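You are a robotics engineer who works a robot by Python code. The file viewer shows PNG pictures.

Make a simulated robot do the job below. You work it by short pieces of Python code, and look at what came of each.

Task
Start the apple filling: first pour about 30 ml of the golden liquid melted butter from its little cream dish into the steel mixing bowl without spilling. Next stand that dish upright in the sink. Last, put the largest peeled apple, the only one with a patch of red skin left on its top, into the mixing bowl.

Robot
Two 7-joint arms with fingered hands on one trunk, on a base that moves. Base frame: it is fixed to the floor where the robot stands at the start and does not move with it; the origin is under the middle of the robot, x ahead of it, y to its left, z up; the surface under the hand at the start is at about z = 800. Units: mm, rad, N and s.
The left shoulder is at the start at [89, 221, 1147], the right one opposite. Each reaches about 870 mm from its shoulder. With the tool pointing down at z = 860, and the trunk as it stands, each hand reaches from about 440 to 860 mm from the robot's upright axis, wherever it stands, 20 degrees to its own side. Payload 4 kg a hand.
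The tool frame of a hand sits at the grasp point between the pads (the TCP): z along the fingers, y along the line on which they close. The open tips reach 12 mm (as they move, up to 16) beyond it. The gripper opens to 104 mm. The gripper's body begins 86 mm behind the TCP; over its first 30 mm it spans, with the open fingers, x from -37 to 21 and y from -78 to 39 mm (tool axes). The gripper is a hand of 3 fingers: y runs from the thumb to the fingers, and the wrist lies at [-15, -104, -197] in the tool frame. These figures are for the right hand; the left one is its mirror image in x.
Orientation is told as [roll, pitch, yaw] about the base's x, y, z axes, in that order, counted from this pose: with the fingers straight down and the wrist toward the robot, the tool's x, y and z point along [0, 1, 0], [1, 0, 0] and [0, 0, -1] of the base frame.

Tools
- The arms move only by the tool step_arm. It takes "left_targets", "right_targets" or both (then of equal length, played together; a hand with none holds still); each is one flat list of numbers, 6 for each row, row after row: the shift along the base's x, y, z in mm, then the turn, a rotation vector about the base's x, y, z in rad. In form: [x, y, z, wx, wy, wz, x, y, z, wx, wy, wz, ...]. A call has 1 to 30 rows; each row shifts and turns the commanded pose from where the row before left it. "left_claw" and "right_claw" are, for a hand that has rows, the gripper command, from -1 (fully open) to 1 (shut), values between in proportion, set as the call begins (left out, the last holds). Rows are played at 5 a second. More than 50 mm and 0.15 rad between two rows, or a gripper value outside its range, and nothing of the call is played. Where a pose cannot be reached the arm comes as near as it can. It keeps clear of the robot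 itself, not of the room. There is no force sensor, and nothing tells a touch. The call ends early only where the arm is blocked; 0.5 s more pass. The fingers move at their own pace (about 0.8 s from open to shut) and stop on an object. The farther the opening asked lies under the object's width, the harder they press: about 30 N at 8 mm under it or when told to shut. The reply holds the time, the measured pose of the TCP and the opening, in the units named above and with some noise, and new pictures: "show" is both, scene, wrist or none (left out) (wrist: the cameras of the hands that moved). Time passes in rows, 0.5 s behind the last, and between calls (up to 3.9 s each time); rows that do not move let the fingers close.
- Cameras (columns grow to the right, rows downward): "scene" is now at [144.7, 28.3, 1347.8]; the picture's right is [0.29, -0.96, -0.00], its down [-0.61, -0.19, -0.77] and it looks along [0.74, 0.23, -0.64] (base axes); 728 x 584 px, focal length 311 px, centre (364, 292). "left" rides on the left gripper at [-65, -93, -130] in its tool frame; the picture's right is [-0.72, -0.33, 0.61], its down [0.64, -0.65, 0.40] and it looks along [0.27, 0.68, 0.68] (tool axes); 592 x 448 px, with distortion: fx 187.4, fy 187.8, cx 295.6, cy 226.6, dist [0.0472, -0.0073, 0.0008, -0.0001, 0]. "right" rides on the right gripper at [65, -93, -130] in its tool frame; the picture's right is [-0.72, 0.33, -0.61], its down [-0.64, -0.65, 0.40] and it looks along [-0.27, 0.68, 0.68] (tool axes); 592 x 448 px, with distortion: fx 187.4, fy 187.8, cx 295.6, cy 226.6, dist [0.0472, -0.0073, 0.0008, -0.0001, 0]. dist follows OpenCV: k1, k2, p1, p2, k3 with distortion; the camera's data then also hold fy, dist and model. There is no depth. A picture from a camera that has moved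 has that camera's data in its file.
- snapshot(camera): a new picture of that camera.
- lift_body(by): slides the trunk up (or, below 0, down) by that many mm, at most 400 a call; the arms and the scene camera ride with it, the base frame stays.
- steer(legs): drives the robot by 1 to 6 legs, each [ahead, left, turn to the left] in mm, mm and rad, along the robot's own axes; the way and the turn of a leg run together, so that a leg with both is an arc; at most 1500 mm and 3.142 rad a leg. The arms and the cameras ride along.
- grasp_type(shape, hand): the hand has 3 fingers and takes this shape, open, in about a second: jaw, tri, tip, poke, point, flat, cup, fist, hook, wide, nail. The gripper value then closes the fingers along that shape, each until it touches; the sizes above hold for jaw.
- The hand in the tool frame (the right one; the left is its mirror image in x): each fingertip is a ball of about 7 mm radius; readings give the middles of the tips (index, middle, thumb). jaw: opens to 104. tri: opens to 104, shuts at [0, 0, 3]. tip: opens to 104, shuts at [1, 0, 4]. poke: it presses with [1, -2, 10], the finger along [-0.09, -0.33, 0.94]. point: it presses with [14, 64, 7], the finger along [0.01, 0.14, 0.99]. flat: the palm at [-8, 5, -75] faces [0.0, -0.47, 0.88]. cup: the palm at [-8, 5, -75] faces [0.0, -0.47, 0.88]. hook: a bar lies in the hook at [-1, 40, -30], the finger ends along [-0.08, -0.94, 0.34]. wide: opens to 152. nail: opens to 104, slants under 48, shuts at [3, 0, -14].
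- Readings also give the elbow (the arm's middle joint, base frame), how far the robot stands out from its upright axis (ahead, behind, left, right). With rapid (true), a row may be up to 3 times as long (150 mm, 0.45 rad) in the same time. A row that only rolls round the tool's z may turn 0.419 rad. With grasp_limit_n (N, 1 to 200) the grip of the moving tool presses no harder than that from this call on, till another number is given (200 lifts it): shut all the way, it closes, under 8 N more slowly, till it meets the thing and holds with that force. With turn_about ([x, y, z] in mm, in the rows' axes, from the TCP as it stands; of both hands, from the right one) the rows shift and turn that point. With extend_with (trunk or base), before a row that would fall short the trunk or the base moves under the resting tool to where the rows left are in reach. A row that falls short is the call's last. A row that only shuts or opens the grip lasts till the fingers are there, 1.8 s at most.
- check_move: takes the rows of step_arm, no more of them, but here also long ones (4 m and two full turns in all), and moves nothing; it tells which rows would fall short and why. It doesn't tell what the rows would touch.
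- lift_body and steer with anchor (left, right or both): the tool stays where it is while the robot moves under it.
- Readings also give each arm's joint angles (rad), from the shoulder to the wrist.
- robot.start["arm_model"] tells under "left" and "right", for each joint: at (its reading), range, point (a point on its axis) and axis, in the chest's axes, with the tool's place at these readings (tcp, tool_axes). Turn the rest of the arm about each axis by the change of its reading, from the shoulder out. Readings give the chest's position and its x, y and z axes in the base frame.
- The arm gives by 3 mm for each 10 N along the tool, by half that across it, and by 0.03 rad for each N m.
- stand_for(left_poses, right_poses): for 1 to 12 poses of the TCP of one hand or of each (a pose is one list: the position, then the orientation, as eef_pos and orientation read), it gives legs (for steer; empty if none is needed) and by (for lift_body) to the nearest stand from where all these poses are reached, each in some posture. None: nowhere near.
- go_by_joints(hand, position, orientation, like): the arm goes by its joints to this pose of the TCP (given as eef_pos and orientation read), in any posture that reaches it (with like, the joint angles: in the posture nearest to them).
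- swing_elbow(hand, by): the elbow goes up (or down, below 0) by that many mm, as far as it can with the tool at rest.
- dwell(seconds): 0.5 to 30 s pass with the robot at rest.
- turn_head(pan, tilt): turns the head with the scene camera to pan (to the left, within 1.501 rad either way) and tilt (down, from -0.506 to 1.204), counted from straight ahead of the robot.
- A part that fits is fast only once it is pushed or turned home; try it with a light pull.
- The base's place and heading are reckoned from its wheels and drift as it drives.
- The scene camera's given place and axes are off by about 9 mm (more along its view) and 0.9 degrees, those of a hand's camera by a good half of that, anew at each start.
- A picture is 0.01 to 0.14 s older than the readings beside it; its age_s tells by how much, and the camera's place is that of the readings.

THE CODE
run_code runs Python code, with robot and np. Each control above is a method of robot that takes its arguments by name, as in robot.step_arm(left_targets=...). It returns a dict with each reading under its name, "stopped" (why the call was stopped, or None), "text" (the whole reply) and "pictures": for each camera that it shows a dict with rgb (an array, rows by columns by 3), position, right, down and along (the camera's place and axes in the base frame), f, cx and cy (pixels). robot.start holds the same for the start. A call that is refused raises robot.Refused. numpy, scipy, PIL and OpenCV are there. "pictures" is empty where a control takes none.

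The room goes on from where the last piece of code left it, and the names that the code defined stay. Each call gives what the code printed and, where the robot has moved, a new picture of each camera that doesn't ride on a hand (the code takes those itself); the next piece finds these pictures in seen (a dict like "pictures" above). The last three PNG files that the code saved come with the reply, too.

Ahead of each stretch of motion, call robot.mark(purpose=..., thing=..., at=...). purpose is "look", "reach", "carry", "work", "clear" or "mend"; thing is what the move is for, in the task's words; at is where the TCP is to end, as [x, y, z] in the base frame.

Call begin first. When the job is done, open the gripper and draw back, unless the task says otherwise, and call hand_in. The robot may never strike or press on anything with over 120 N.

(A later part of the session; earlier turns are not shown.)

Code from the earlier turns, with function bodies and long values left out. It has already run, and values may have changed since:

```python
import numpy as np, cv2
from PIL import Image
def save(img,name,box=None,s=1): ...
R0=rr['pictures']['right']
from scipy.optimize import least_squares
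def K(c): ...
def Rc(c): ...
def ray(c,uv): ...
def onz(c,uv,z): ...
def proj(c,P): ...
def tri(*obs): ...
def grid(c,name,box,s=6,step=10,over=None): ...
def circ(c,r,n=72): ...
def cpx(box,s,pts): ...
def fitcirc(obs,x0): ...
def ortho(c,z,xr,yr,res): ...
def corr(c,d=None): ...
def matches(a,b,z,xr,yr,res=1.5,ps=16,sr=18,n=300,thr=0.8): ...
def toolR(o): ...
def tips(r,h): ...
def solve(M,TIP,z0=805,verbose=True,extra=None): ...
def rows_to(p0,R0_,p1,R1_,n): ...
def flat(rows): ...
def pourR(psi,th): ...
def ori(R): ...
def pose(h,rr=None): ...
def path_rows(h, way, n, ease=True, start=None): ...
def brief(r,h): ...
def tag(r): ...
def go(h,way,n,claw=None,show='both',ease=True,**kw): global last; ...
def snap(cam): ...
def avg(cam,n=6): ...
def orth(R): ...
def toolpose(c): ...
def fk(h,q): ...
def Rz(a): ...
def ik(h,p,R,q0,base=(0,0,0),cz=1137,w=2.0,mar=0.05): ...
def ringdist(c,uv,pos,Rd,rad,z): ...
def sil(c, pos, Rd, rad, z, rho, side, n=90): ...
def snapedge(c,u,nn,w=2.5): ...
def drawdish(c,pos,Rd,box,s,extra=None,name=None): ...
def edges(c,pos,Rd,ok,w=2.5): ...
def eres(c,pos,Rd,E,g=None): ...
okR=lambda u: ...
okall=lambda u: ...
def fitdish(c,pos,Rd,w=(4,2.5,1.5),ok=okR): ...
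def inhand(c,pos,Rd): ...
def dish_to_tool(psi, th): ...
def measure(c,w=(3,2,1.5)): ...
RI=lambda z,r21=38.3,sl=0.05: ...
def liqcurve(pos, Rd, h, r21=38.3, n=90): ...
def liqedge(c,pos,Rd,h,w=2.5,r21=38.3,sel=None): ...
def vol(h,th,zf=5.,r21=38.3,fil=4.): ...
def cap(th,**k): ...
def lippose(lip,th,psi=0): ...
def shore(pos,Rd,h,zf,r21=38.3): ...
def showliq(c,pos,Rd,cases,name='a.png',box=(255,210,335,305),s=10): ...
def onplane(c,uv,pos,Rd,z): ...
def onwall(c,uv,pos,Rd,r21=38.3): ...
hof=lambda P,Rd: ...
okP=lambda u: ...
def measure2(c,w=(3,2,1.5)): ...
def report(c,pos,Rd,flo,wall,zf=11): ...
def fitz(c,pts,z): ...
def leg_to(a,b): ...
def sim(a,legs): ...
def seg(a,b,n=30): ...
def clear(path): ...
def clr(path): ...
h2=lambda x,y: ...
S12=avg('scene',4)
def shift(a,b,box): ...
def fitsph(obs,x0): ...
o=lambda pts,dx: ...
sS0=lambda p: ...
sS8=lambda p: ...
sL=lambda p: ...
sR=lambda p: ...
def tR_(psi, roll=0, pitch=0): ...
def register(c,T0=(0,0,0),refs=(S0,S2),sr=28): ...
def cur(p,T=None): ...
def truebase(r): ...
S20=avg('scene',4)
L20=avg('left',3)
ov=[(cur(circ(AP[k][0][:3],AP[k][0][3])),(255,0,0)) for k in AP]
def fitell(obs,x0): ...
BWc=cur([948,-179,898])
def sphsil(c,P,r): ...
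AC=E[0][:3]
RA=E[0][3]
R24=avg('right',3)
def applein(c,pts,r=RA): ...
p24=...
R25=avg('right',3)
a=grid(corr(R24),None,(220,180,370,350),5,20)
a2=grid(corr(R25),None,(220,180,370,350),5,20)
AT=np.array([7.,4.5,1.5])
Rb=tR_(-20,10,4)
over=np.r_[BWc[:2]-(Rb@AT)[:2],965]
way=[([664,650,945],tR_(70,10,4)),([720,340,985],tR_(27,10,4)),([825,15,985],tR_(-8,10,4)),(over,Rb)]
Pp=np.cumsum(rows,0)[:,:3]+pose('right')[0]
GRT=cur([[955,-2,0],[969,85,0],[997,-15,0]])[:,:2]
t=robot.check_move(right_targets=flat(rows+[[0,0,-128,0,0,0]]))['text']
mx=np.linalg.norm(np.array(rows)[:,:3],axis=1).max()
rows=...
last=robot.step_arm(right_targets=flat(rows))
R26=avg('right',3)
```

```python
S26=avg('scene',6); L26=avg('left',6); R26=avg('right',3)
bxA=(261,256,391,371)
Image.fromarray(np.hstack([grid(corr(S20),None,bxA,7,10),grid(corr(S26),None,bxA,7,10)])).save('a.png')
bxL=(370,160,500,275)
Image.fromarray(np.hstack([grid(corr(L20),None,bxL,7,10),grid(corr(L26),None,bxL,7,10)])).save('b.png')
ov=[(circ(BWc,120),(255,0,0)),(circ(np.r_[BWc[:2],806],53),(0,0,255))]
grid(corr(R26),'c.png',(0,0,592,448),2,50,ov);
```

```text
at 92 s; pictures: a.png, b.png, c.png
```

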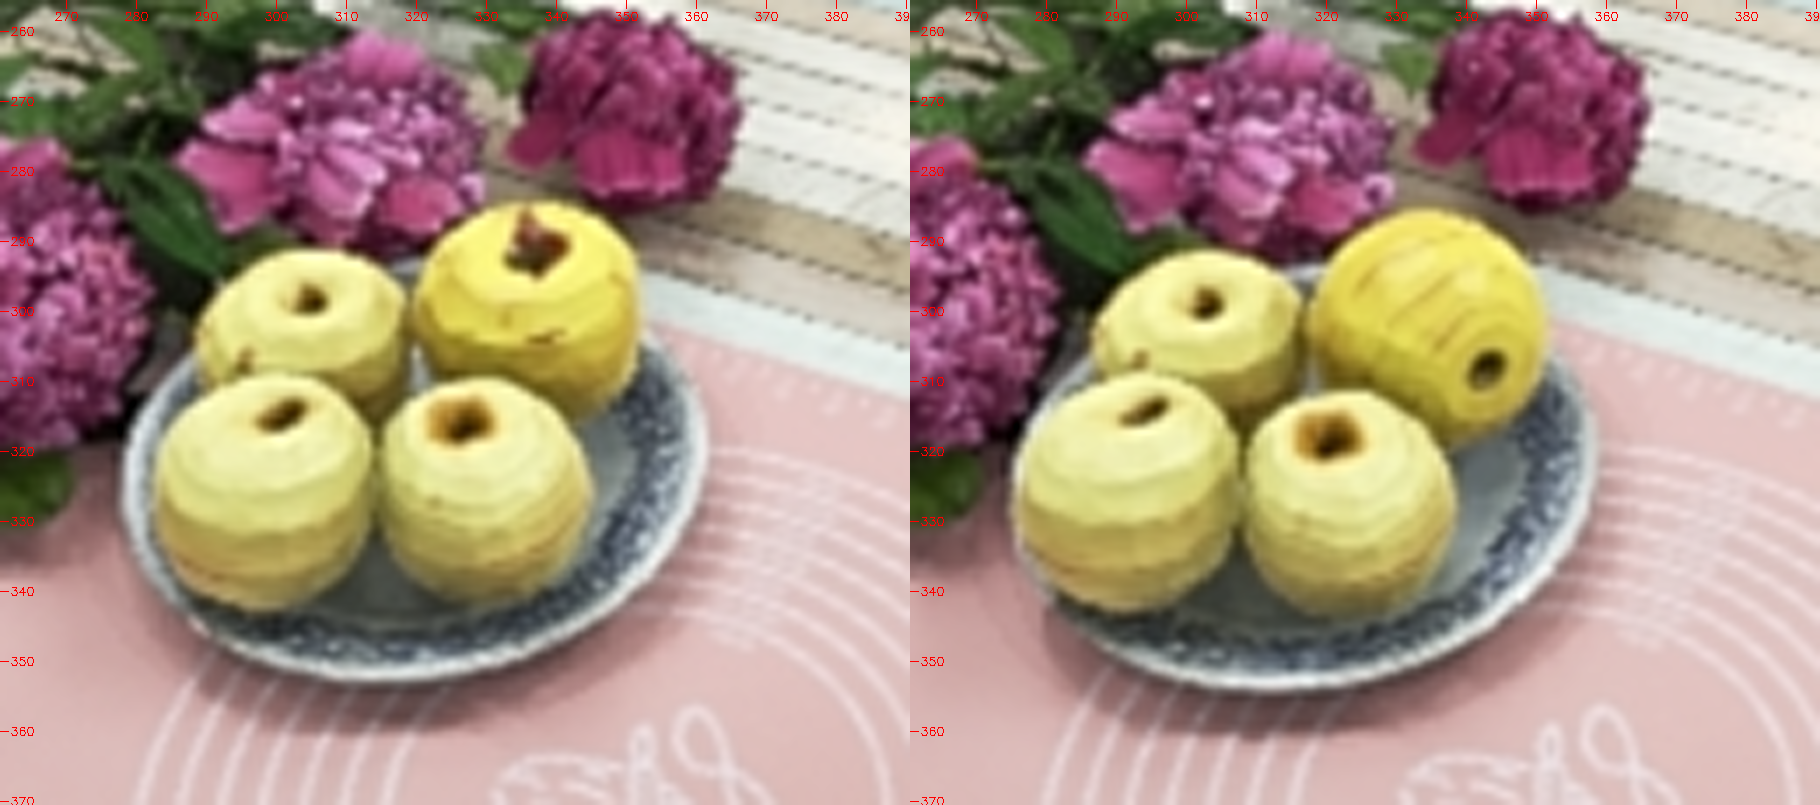

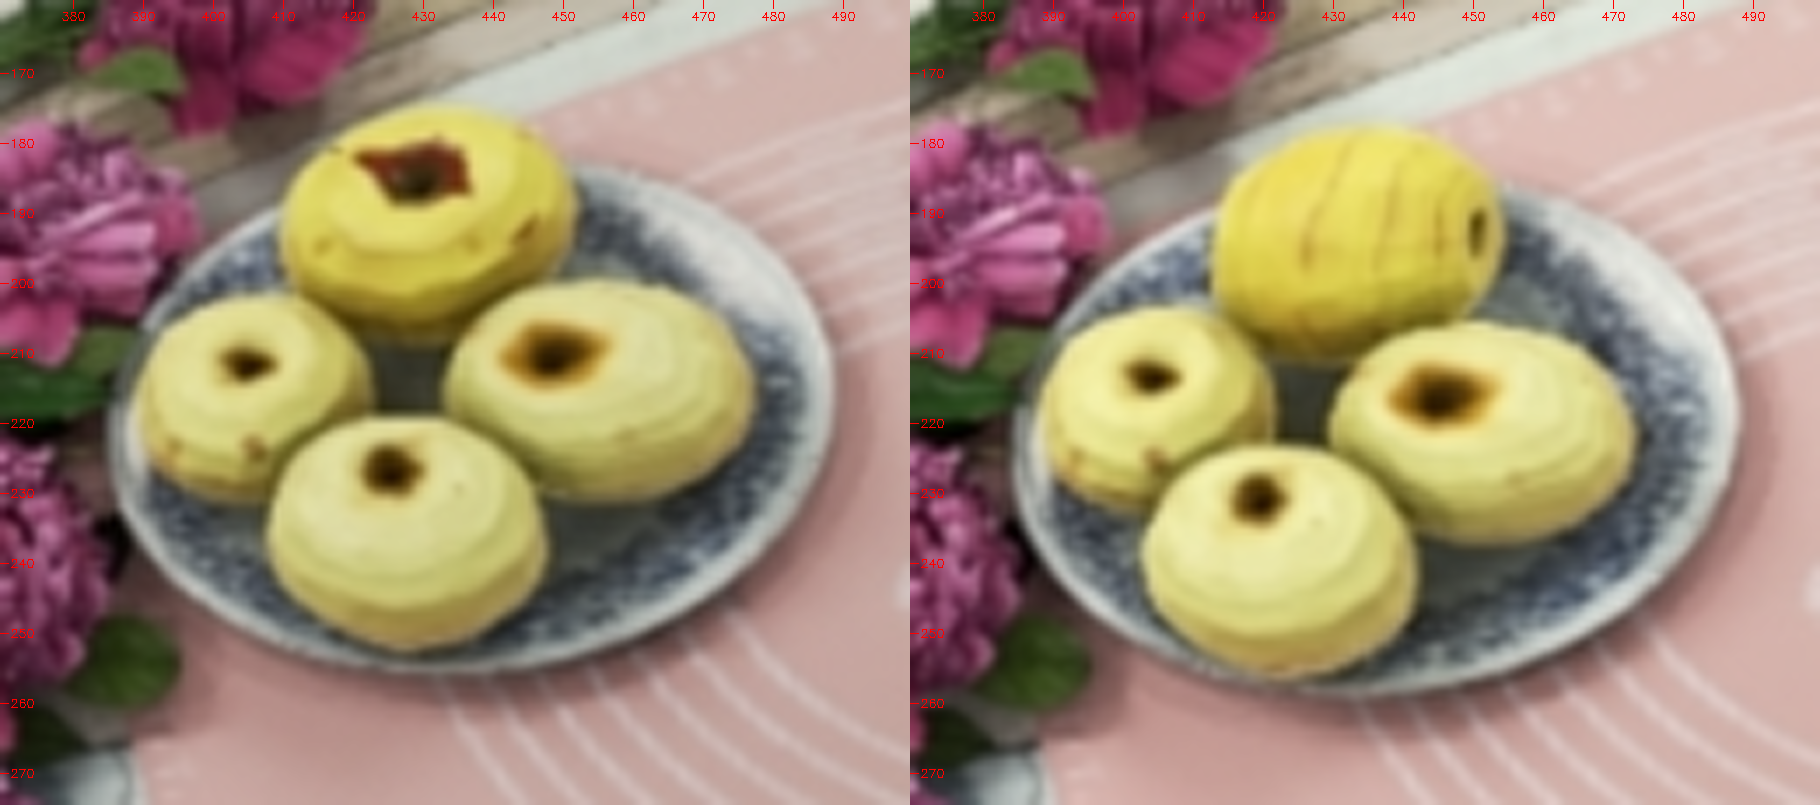

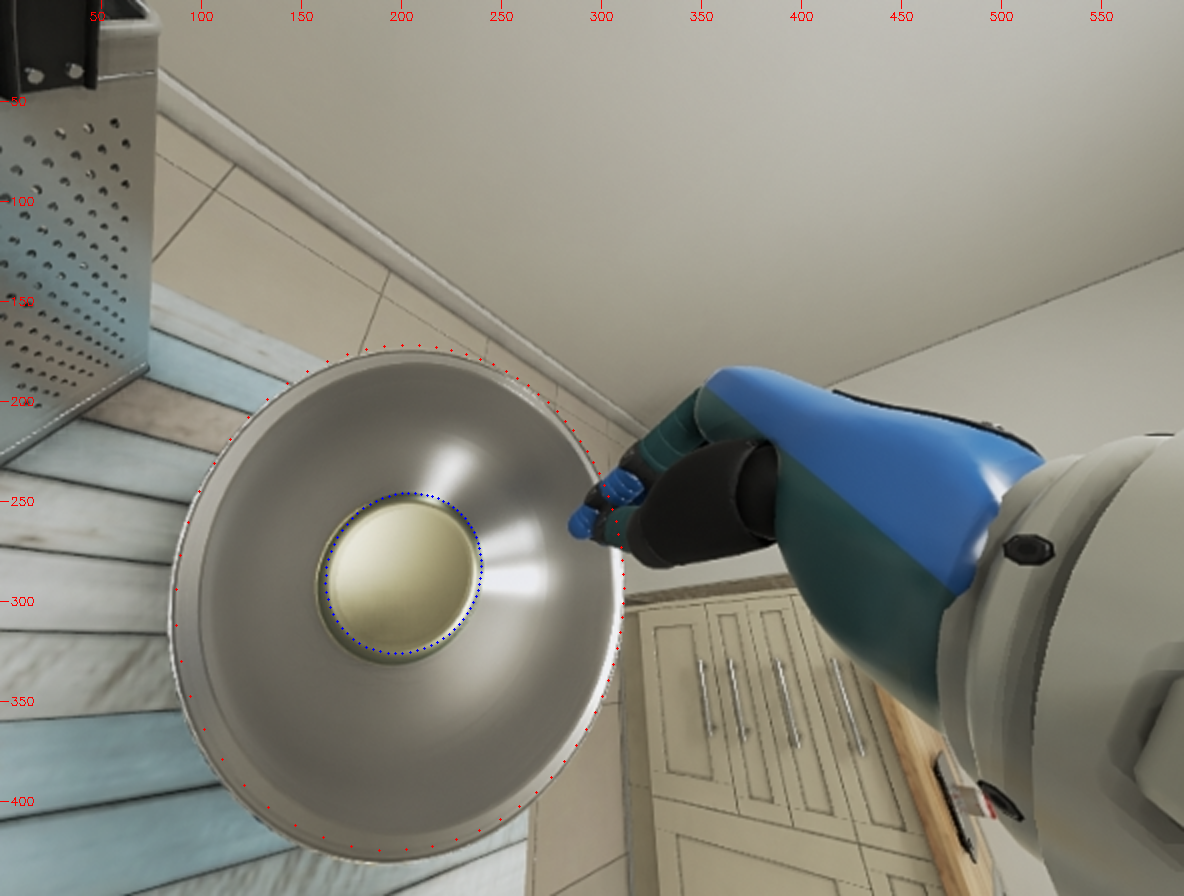

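```python
cS,cL=corr(S26),corr(L26)
tS2=cpx((261,256),7,o([(1308,330),(1325,270),(1370,225),(1430,208),(1490,230),(1535,285),(1549,350),(1525,405),(1470,440),(1320,375)],910))
tL2=cpx((370,160),7,o([(1211,270),(1225,205),(1280,150),(1370,123),(1450,142),(1495,195),(1504,240),(1480,300),(1300,355),(1235,325)],910))
E=fitsph([(cS,tS2),(cL,tL2)],np.r_[AC,40]); print('apple',E); AC2=E[0][:3]
bl=tri((cS,cpx((261,256),7,[(1488-910,368)])[0]),(cL,cpx((370,160),7,[(1478-910,230)])[0])); print('blossom',bl)
d=bl[0]-AC2; print(np.linalg.norm(d),np.degrees(np.arctan2(d[1],d[0])),np.degrees(np.arcsin(d[2]/np.linalg.norm(d))))
pS=cpx((261,256),7,o([(1012,490),(1040,590),(1130,665),(1270,692),(1420,665),(1540,580),(1597,460),(1575,375),(1040,395)],910))
pL=cpx((370,160),7,o([(1012,450),(1050,570),(1170,665),(1350,697),(1550,660),(1690,550),(1740,410),(1690,275),(1560,195),(1080,305),(1180,225)],910))
print('plate',fitcirc([(cS,pS),(cL,pL)],[600,670,822,108]))
N={}
N['B']=fitsph([(cS,cpx((261,256),7,o([(1243,490),(1275,420),(1345,390),(1415,420),(1456,510),(1425,585),(1350,618),(1275,585)],910))),(cL,cpx((370,160),7,o([(1330,420),(1375,350),(1480,321),(1590,360),(1634,440),(1580,520),(1480,545),(1400,505)],910)))],[580,640,845,36])
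N['A']=fitsph([(cS,cpx((261,256),7,o([(1092,335),(1130,280),(1210,250),(1280,275),(1305,320),(1290,390)],910))),(cL,cpx((370,160),7,o([(1040,420),(1075,345),(1180,306),(1250,345),(1275,410),(1080,495),(1140,512)],910)))],[605,725,840,36])
for k,v in N.items():
    d=v[0][:3]-AC2; print(k,v,round(np.linalg.norm(d),1),round(np.degrees(np.arctan2(d[1],d[0]))))
c0=corr(R0); tp,tR=toolpose(R0)
def ontool(uv,x):
    o_=tR.T@(c0['position']-tp); v=ray(c0,uv)[0]@tR; return (o_+v*(x-o_[0])/v[0]).round(0)
print('index tip',ontool((305.5,221),6),'DIP',ontool((311,218),6),'PIP',ontool((324,209),6),'MCP',ontool((354,199),6))
print('thumb tip',ontool((264,331),0),'IP',ontool((284,315),0),'MCP',ontool((320,293),0),'base',ontool((385,243),0))
grid(corr(S12),'a.png',(0,30,200,230),6,20);
```

```text
apple (array([645.2, 663.6, 854.9,  40.2]), np.float64(1.2))
blossom (array([634.8, 631.8, 860.3]), [array([ 0.4, -0.5]), array([-0.1,  0.6])])
33.89041162334866 -108.11002349990065 9.168421401745032
plate (array([597.7, 684.2, 823.8, 100.3]), np.float64(2.29))
B (array([574.7, 646.7, 841.7,  35.1]), np.float64(2.0)) 73.7 -167
A (array([602. , 729.8, 848.8,  36. ]), np.float64(1.6)) 79.3 123
index tip [ 6. 58.  2.] DIP [ 6. 57. -8.] PIP [  6.  58. -27.] MCP [  6.  41. -68.]
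thumb tip [  0. -61.   2.] IP [  0. -51. -16.] MCP [  0. -40. -48.] base [  0. -17. -91.]
at 92 s; pictures: a.png
```

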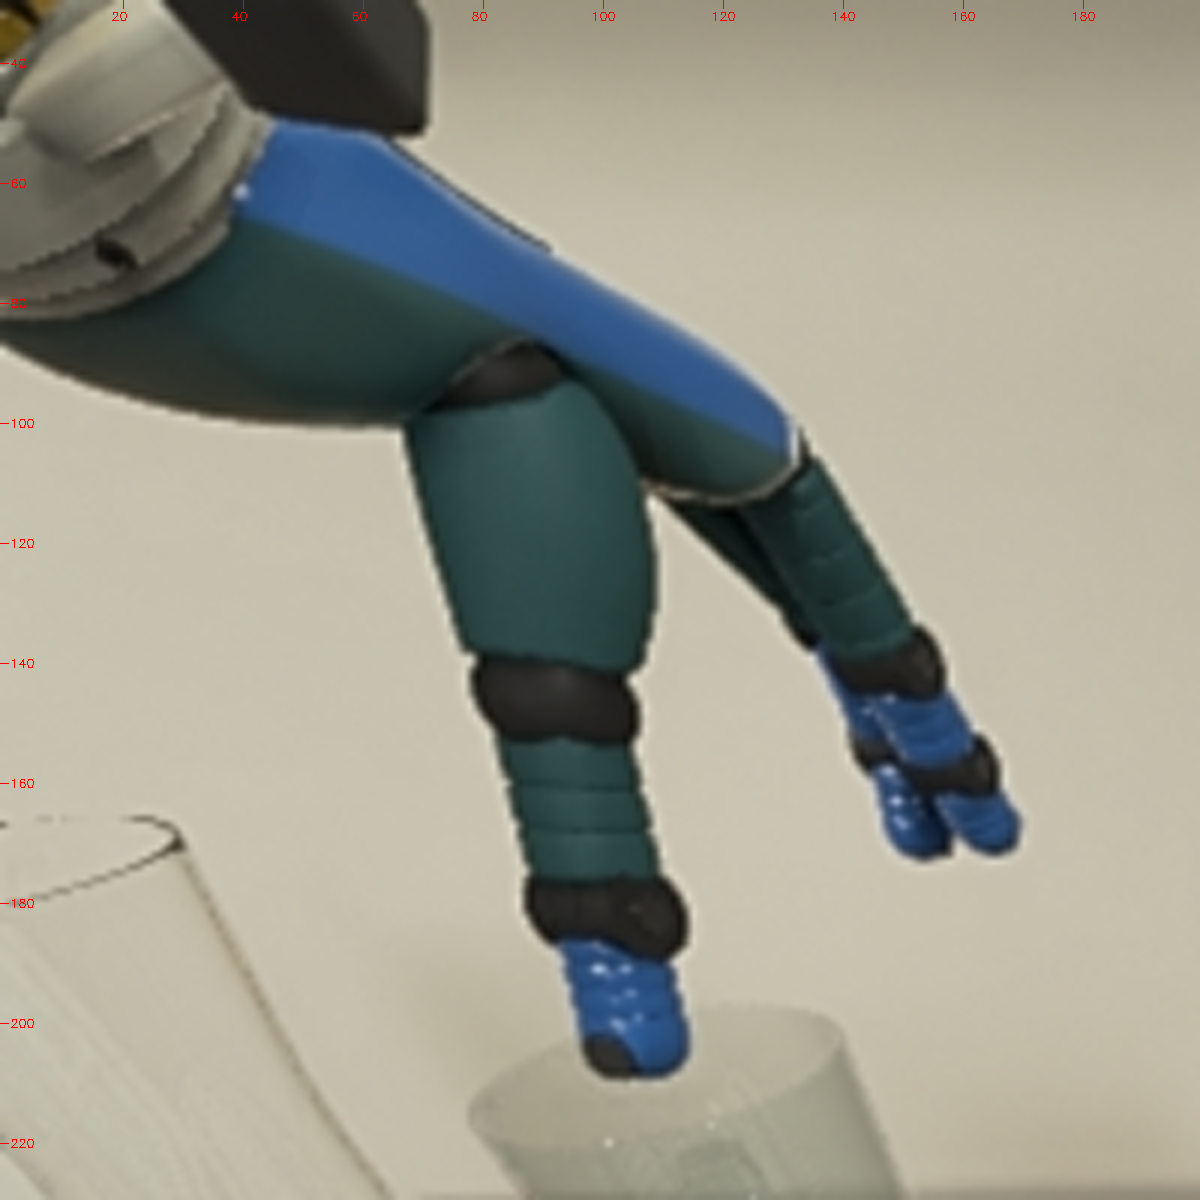

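```python
b26=np.array([(168,620),(182,520),(225,440),(300,378),(400,348),(490,368),(560,425),(605,510),(620,600),(600,710),(550,785),(480,840),(390,862),(290,838),(215,770),(178,690)])/2-.25
print('bowl',fitz(corr(R26),b26,897),'puddle',fitz(corr(R26),np.array([(315,585),(335,528),(400,497),(455,515),(480,568),(460,630),(390,665),(335,640)])/2-.25,806))
for psi,roll,pitch in ((72,12,-2),(72,10,0),(72,14,-3)):
    Ra=tR_(psi,roll,pitch); tg=AC2+Ra@np.array([2.5,0,5])
    way=[([825,15,985],tR_(-8,10,4)),([720,340,985],tR_(27,10,3)),(AC2+[-3,-70,115],tR_(psi-6,roll,pitch)),(tg-Ra[:,2]*72,Ra)]
    rows=path_rows('right',way,26)+path_rows('right',[(tg+Ra[:,2]*4,Ra)],3,start=way[-1])
    print(psi,roll,pitch,robot.check_move(right_targets=flat(rows))['text'])
    qq=np.array([1.354,0.363,-1.335,1.047,-2.08,0.74,-2.822])
    for p_,R_ in (way[-1],(tg,Ra)):
        qq,e,pts=ik('right',p_,R_,qq,truebase(last)); print(' ',round(e),qq.round(2))
```

```text
bowl (array([ 951.4, -141.2,  118.7]), np.float64(1.72)) puddle (array([ 951. , -141.2,   54.6]), np.float64(0.77))
72 12 -2 every row is in reach
right fingertips at the last pose, as now bent (base frame): [[640.0, 665.0, 842.0], [656.0, 667.0, 843.0], [649.0, 668.0, 846.0]]
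  0 [ 1.51  0.32 -1.31  1.04 -1.98  0.98 -2.82]
  0 [ 1.41  0.28 -1.35  0.96 -2.03  0.87 -2.84]
72 10 0 every row is in reach
right fingertips at the last pose, as now bent (base frame): [[640.0, 665.0, 842.0], [656.0, 667.0, 843.0], [649.0, 668.0, 846.0]]
  0 [ 1.49  0.36 -1.3   1.09 -1.98  0.95 -2.79]
  0 [ 1.39  0.31 -1.34  0.99 -2.03  0.83 -2.82]
72 14 -3 every row is in reach
right fingertips at the last pose, as now bent (base frame): [[640.0, 664.0, 842.0], [657.0, 666.0, 843.0], [649.0, 668.0, 846.0]]
  0 [ 1.52  0.3  -1.32  1.02 -2.    1.   -2.81]
  0 [ 1.42  0.27 -1.37  0.95 -2.05  0.89 -2.83]
at 92 s; pictures: scene
```

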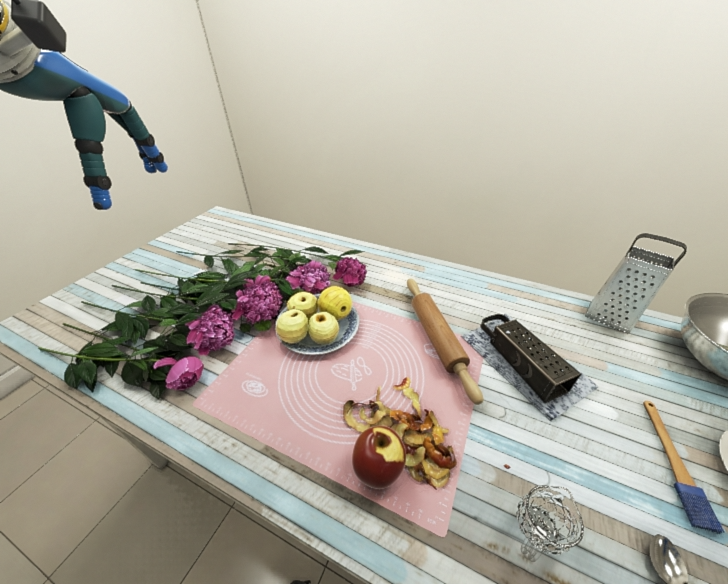

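```python
BWc=np.array([951.3,-141.2,897])
Ra=tR_(72,10,-2); tg=AC2+Ra@np.array([2.5,0,5])
way=[([820,15,985],tR_(-8,10,4)),([720,340,990],tR_(27,10,3)),(AC2+[-3,-70,120],tR_(66,10,-1)),(tg-Ra[:,2]*75,Ra)]
def blend(h,way,n,k=0.35):
    C=(1-k)*np.cumsum(path_rows(h,way,n),0)+k*np.cumsum(path_rows(h,way,n,ease=False),0)
    return np.diff(np.r_[np.zeros((1,6)),C],axis=0).tolist()
rows=blend('right',way,28); print(np.linalg.norm(np.array(rows)[:,:3],axis=1).max())
robot.mark(purpose='mend',thing='largest peeled apple',at=[float(v) for v in tg.round()])
last=robot.step_arm(right_targets=flat(rows),right_claw=-1); brief(last,'right')
R27=avg('right',4); S27=avg('scene',3)
grid(corr(R27),'a.png',(170,190,350,360),6,10,[(sphsil(corr(R27),AC2,40.2),(255,0,0)),(bl[0],(0,0,255))])
grid(corr(S27),'b.png',(261,220,411,370),7,10,[(sphsil(corr(S27),AC2,40.2),(255,0,0)),(tips(last,'right'),(255,0,0))]);
```

```text
41.74978464422073
t 99.2 stopped None [631.2, 673.2, 922.0] [-0.173, 0.042, 1.251] gap 97.8 tips [[5.7, 56.1, 4.5], [-10.5, 59.4, 4.1], [0.1, -59.0, 1.1]] 
 q [1.499, 0.342, -1.278, 1.054, -1.96, 0.995, -2.826] elbow [532.5, 265.9, 1140.0] base [73.3, 240.2, 0.531] chest [76.6, 242.8, 1137.6]
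at 100 s; pictures: scene, a.png, b.png
```

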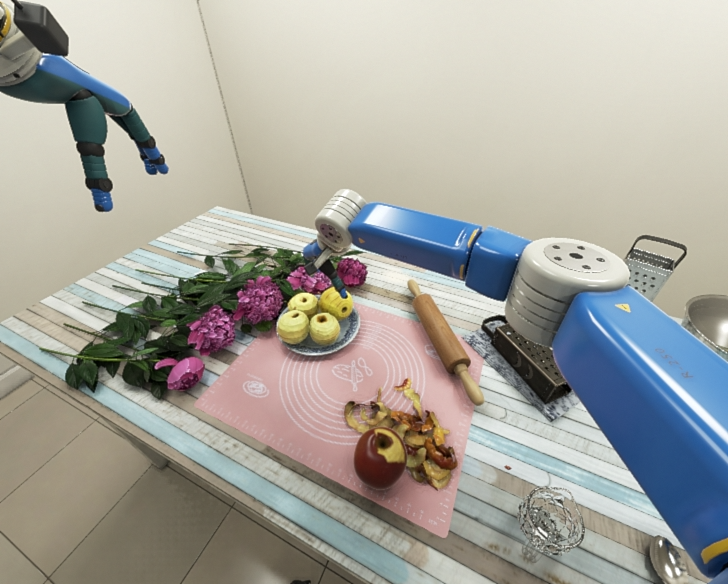

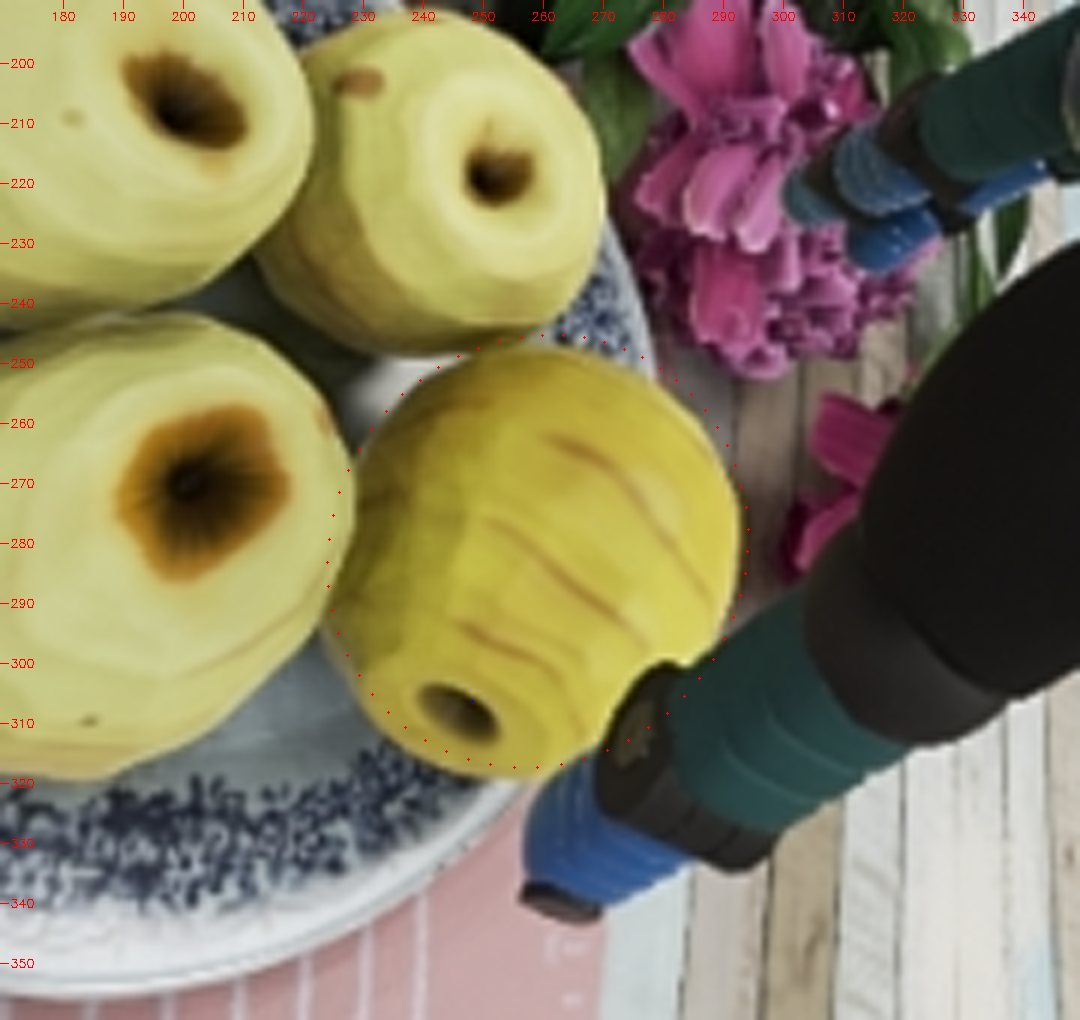

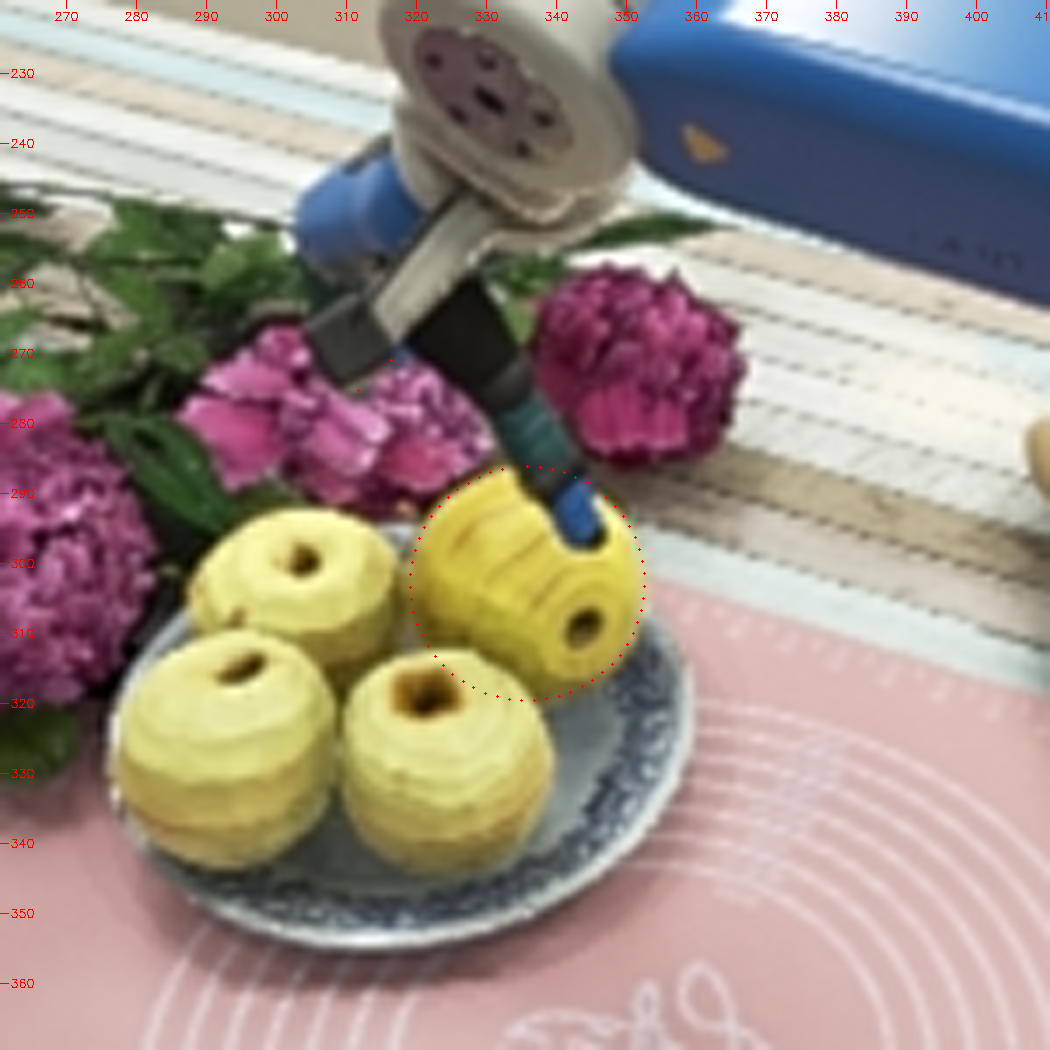

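```python
L27=avg('left',4)
c27=corr(R27); cS27=corr(S27)
t27=cpx((170,190),6,[(358,478),(410,405),(480,352),(555,346),(640,372),(705,430),(740,510),(735,595),(530,779),(465,775),(390,738),(345,675),(322,625)])
tS27=cpx((261,220),7,[(412,575),(430,515),(480,470),(625,520),(645,590),(625,660),(580,692),(425,620)])
E=fitsph([(cS,tS2),(cL,tL2),(c27,t27),(c27,t27),(cS27,tS27)],np.r_[AC2,40]); print('apple',E); AC3=E[0][:3]
b27=cpx((170,190),6,[(458,713)])[0]; bS=cpx((261,220),7,[(584,627)])[0]
bl2=tri((cS,cpx((261,256),7,[(1488-910,368)])[0]),(cL,cpx((370,160),7,[(1478-910,230)])[0]),(c27,b27),(cS27,bS)); print(bl2, tri((c27,b27),(cL,cpx((370,160),7,[(1478-910,230)])[0])))
d=bl2[0]-AC3; print(np.linalg.norm(d),np.degrees(np.arctan2(d[1],d[0])),np.degrees(np.arcsin(d[2]/np.linalg.norm(d))))
# axis from the peel lines (circles about the axis) on the fitted sphere
def onsph(c,uv,C,r):
    v=ray(c,uv); d=C-c['position']; t=v@d; return c['position']+v*(t-np.sqrt(np.maximum(r*r-(d@d-t*t),0)))[:,None]
lines=[onsph(c27,cpx((170,190),6,p),AC3,40) for p in ([(548,438),(595,455),(635,495),(675,550),(712,600)],[(490,523),(530,555),(570,592),(610,618),(650,642)],[(455,625),(495,648),(535,668),(565,700),(585,730)])]
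X=np.concatenate([l-l.mean(0) for l in lines]); ax=np.linalg.svd(X)[2][2]; ax*=np.sign(ax@d); print('peel axis',np.degrees(np.arctan2(ax[1],ax[0])),np.degrees(np.arcsin(ax[2])))
tp,tR=toolpose(R27); print('in tool: centre',tR.T@(AC3-tp),'blossom',tR.T@(bl2[0]-tp),'reading diff',tp-pose('right')[0])
grid(corr(L27),'a.png',(370,130,520,275),7,10,[(sphsil(corr(L27),AC3,40),(255,0,0)),(tips(last,'right'),(255,0,0))]);
```

```text
apple (array([644.8, 662.1, 855.1,  40.1]), np.float64(1.4))
(array([633. , 631. , 861.1]), [array([ 0.3, -0.1]), array([0.7, 1. ]), array([ 1.3, -1.5]), array([ 0.4, -0.3])]) (array([641.5, 630.6, 848.9]), [array([1.4, 0.4]), array([0.1, 0.7])])
33.80014792867038 -110.77780821304638 10.224991627839954
peel axis -112.8569440154023 -2.449986113693452
in tool: centre [-2.6125 -0.6045 68.2056] blossom [ -2.0009 -34.0596  63.4268] reading diff [ 1.0066 -3.3473 -0.263 ]
at 102 s; pictures: a.png
```

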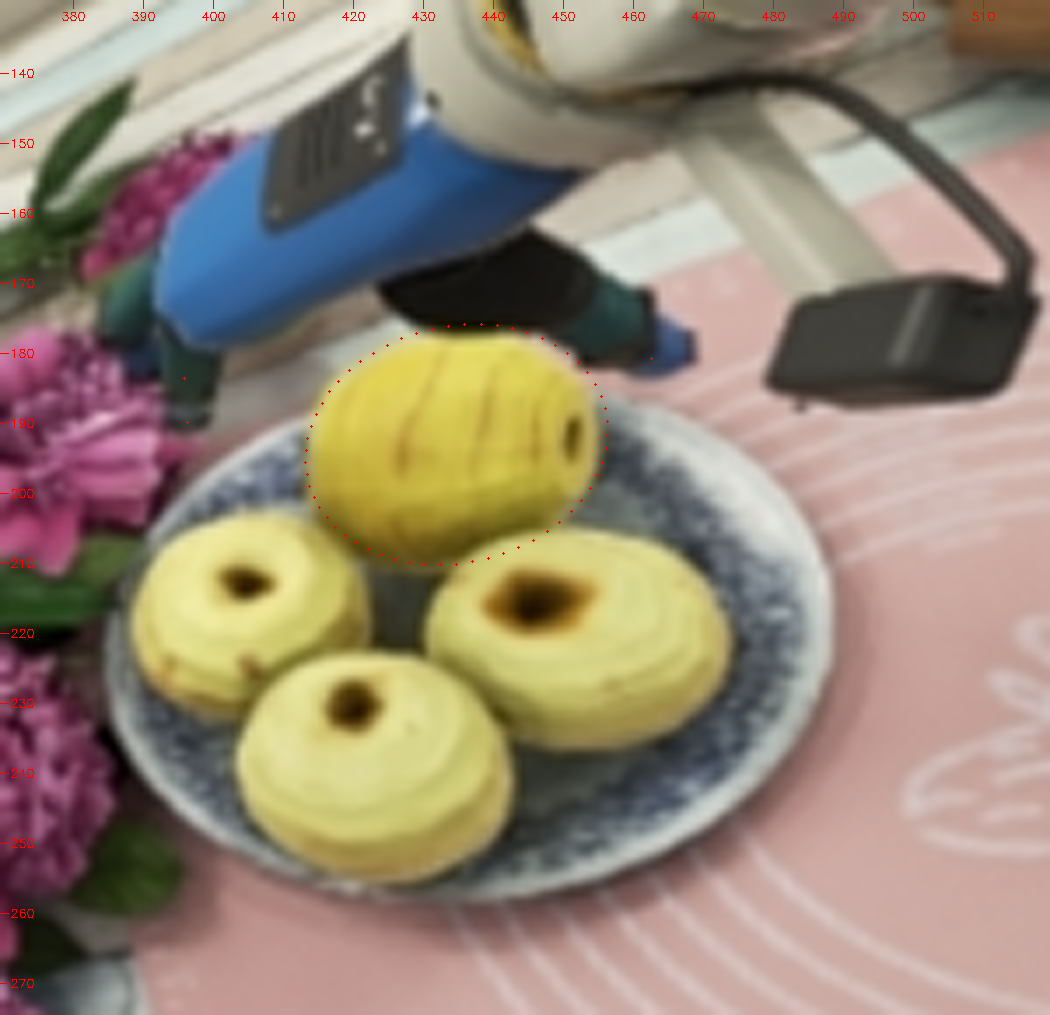

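```python
print(applein(R27,t27,40.1))
p_,R_=pose('right')
pp=go('right',[(p_+R_@np.array([0.3,-0.5,73.5]),R_)],5,show=None)
R28=avg('right',4); S28=avg('scene',3); L28=avg('left',3)
tp,tR=toolpose(R28); print('centre',tR.T@(AC3-tp),'blossom',tR.T@(bl2[0]-tp))
grid(corr(R28),'a.png',(220,190,360,350),6,10,[(sphsil(corr(R28),AC3,40.1),(255,0,0)),(bl2[0],(0,0,255))])
a=grid(corr(S28),None,(295,255,375,340),10,10,[(tips(last,'right'),(255,0,0))]); b=grid(corr(L28),None,(390,150,490,235),10,10,[(tips(last,'right'),(255,0,0))])
Image.fromarray(np.hstack([a,b])).save('b.png')
```

```text
(array([  67. ,  -62.7, -152.4]), np.float64(0.2))
t 105.8 stopped None [642.5, 665.1, 850.0] [-0.173, 0.042, 1.253] gap 97.8 tips [[5.7, 56.1, 4.5], [-10.5, 59.4, 4.1], [0.1, -59.0, 1.1]] 
 q [1.401, 0.307, -1.337, 0.991, -2.011, 0.878, -2.834] elbow [529.9, 265.4, 1103.4] base [73.3, 240.2, 0.531] chest [76.7, 242.8, 1137.6]
centre [-1.5322 -0.6366 -5.7446] blossom [ -0.8906 -34.1035 -10.4353]
at 107 s; pictures: scene, a.png, b.png
```

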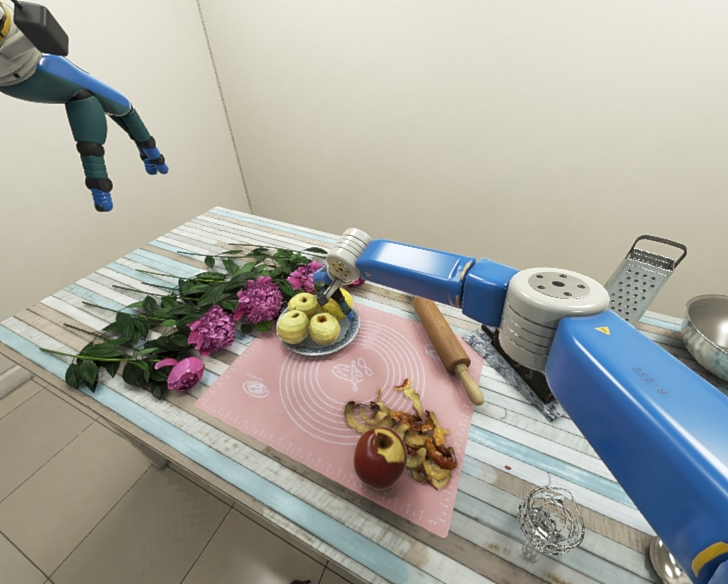

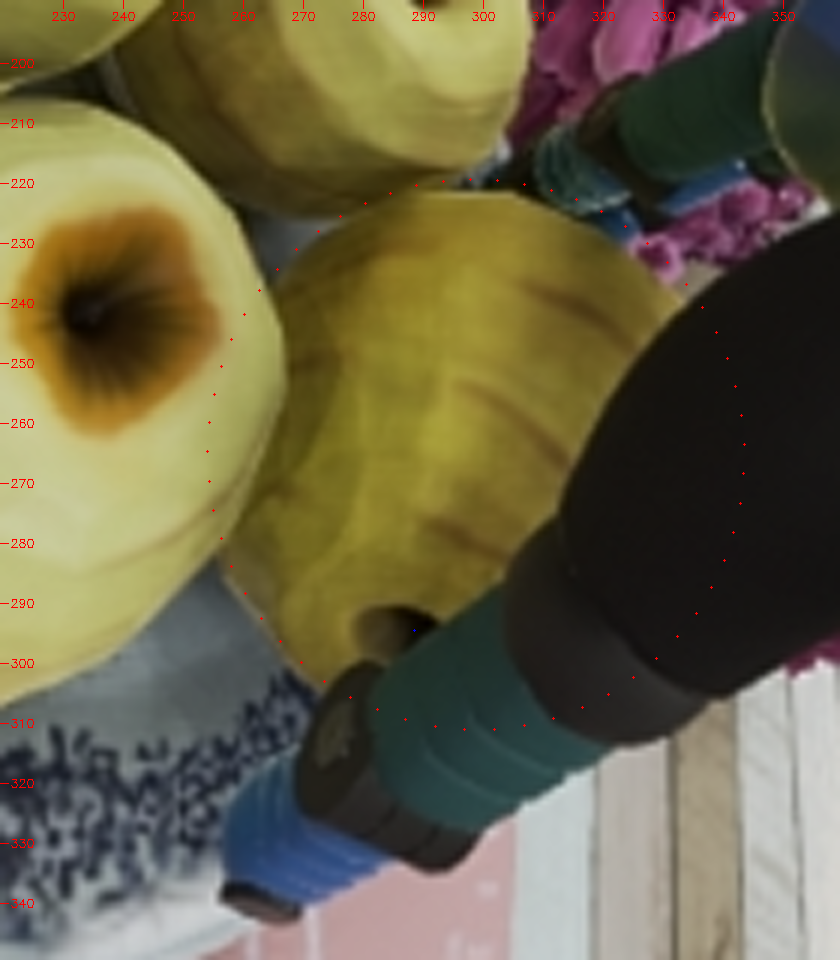

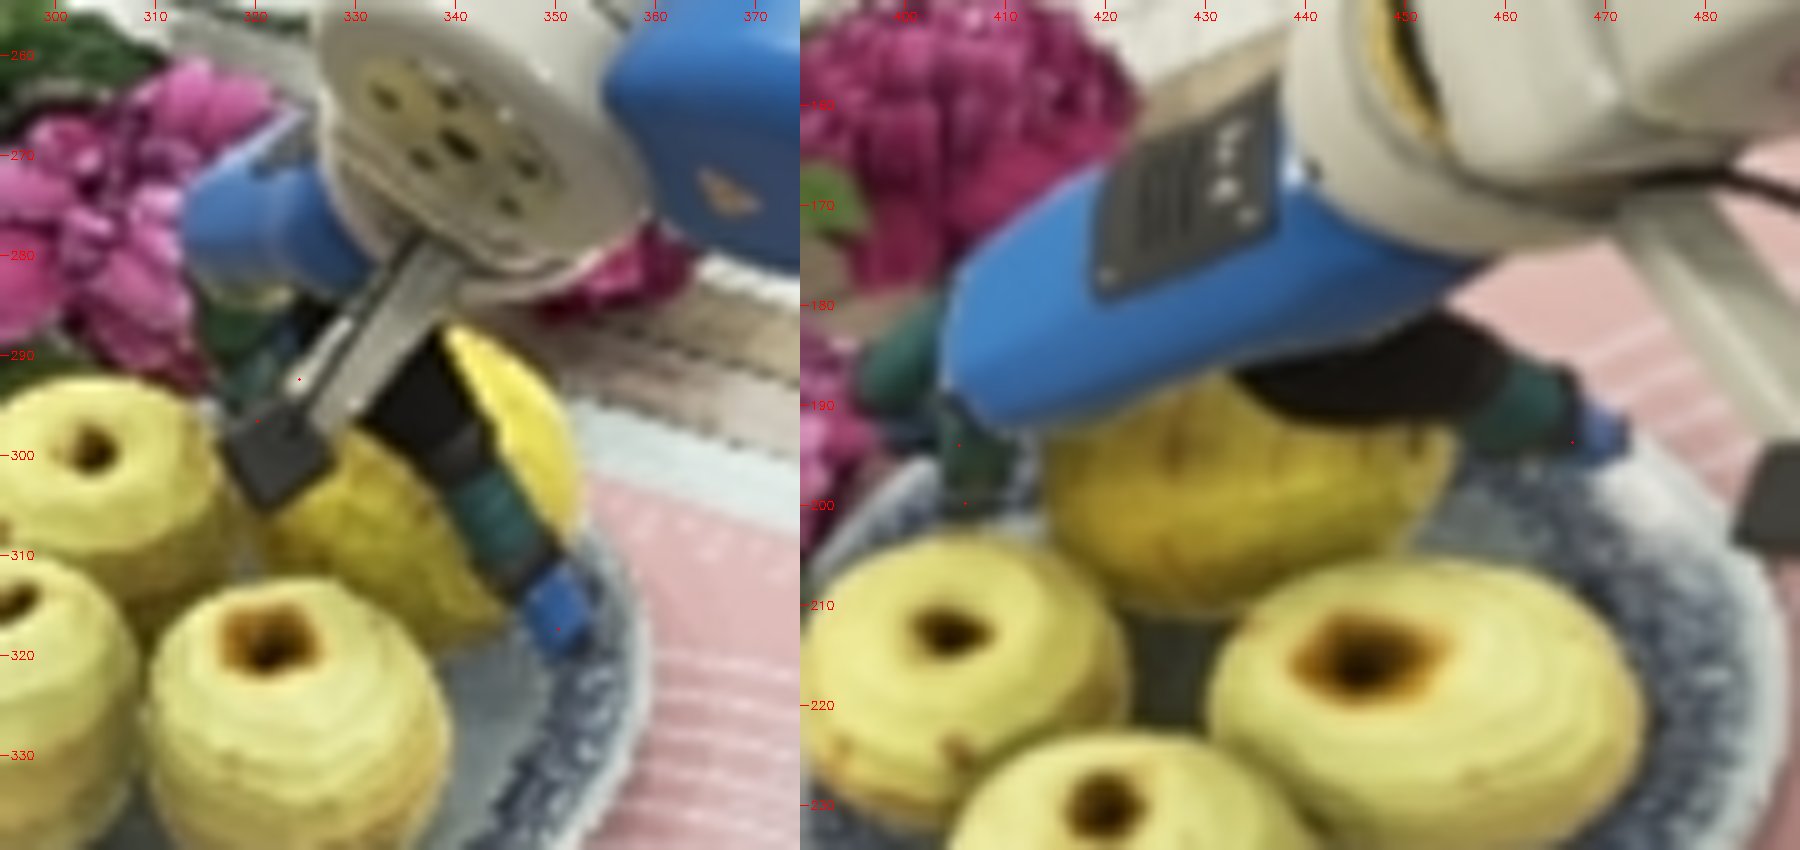

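```python
last=robot.step_arm(right_targets=[0.]*6,right_claw=1,grasp_limit_n=15); brief(last,'right')
last=robot.dwell(seconds=0.8); brief(last,'right')
R29=avg('right',3); S29=avg('scene',2); L29=avg('left',2)
print(shift(R28,R29,(275,228,312,280)))
Image.fromarray(np.hstack([grid(corr(R28),None,(220,190,360,350),6,10),grid(corr(R29),None,(220,190,360,350),6,10)])).save('a.png')
a=grid(corr(S29),None,(295,255,375,340),10,10,[(tips(last,'right'),(255,0,0))]); b=grid(corr(L29),None,(390,150,490,235),10,10,[(tips(last,'right'),(255,0,0))])
Image.fromarray(np.hstack([a,b])).save('b.png')
```

```text
t 110.8 stopped None [640.7, 664.7, 850.5] [-0.173, 0.042, 1.253] gap 72.1 tips [[6.5, 46.0, 6.3], [-10.1, 43.3, 4.2], [0.9, -36.6, 3.1]] 
 q [1.403, 0.311, -1.335, 0.998, -2.012, 0.88, -2.831] elbow [531.0, 262.2, 1104.2] base [73.3, 240.2, 0.531] chest [76.2, 242.8, 1137.6]
t 111.7 stopped None [640.6, 664.7, 850.7] [-0.171, 0.04, 1.253] gap 72.0 tips [[5.7, 47.8, 5.9], [-10.1, 43.3, 4.2], [0.9, -36.6, 3.1]] 
 q [1.401, 0.311, -1.335, 0.998, -2.012, 0.878, -2.831] elbow [531.0, 262.2, 1104.2] base [73.3, 240.2, 0.531] chest [74.6, 243.6, 1137.9]
(array([-2.42, -5.65]), 0.927)
at 112 s; pictures: scene, a.png, b.png
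```

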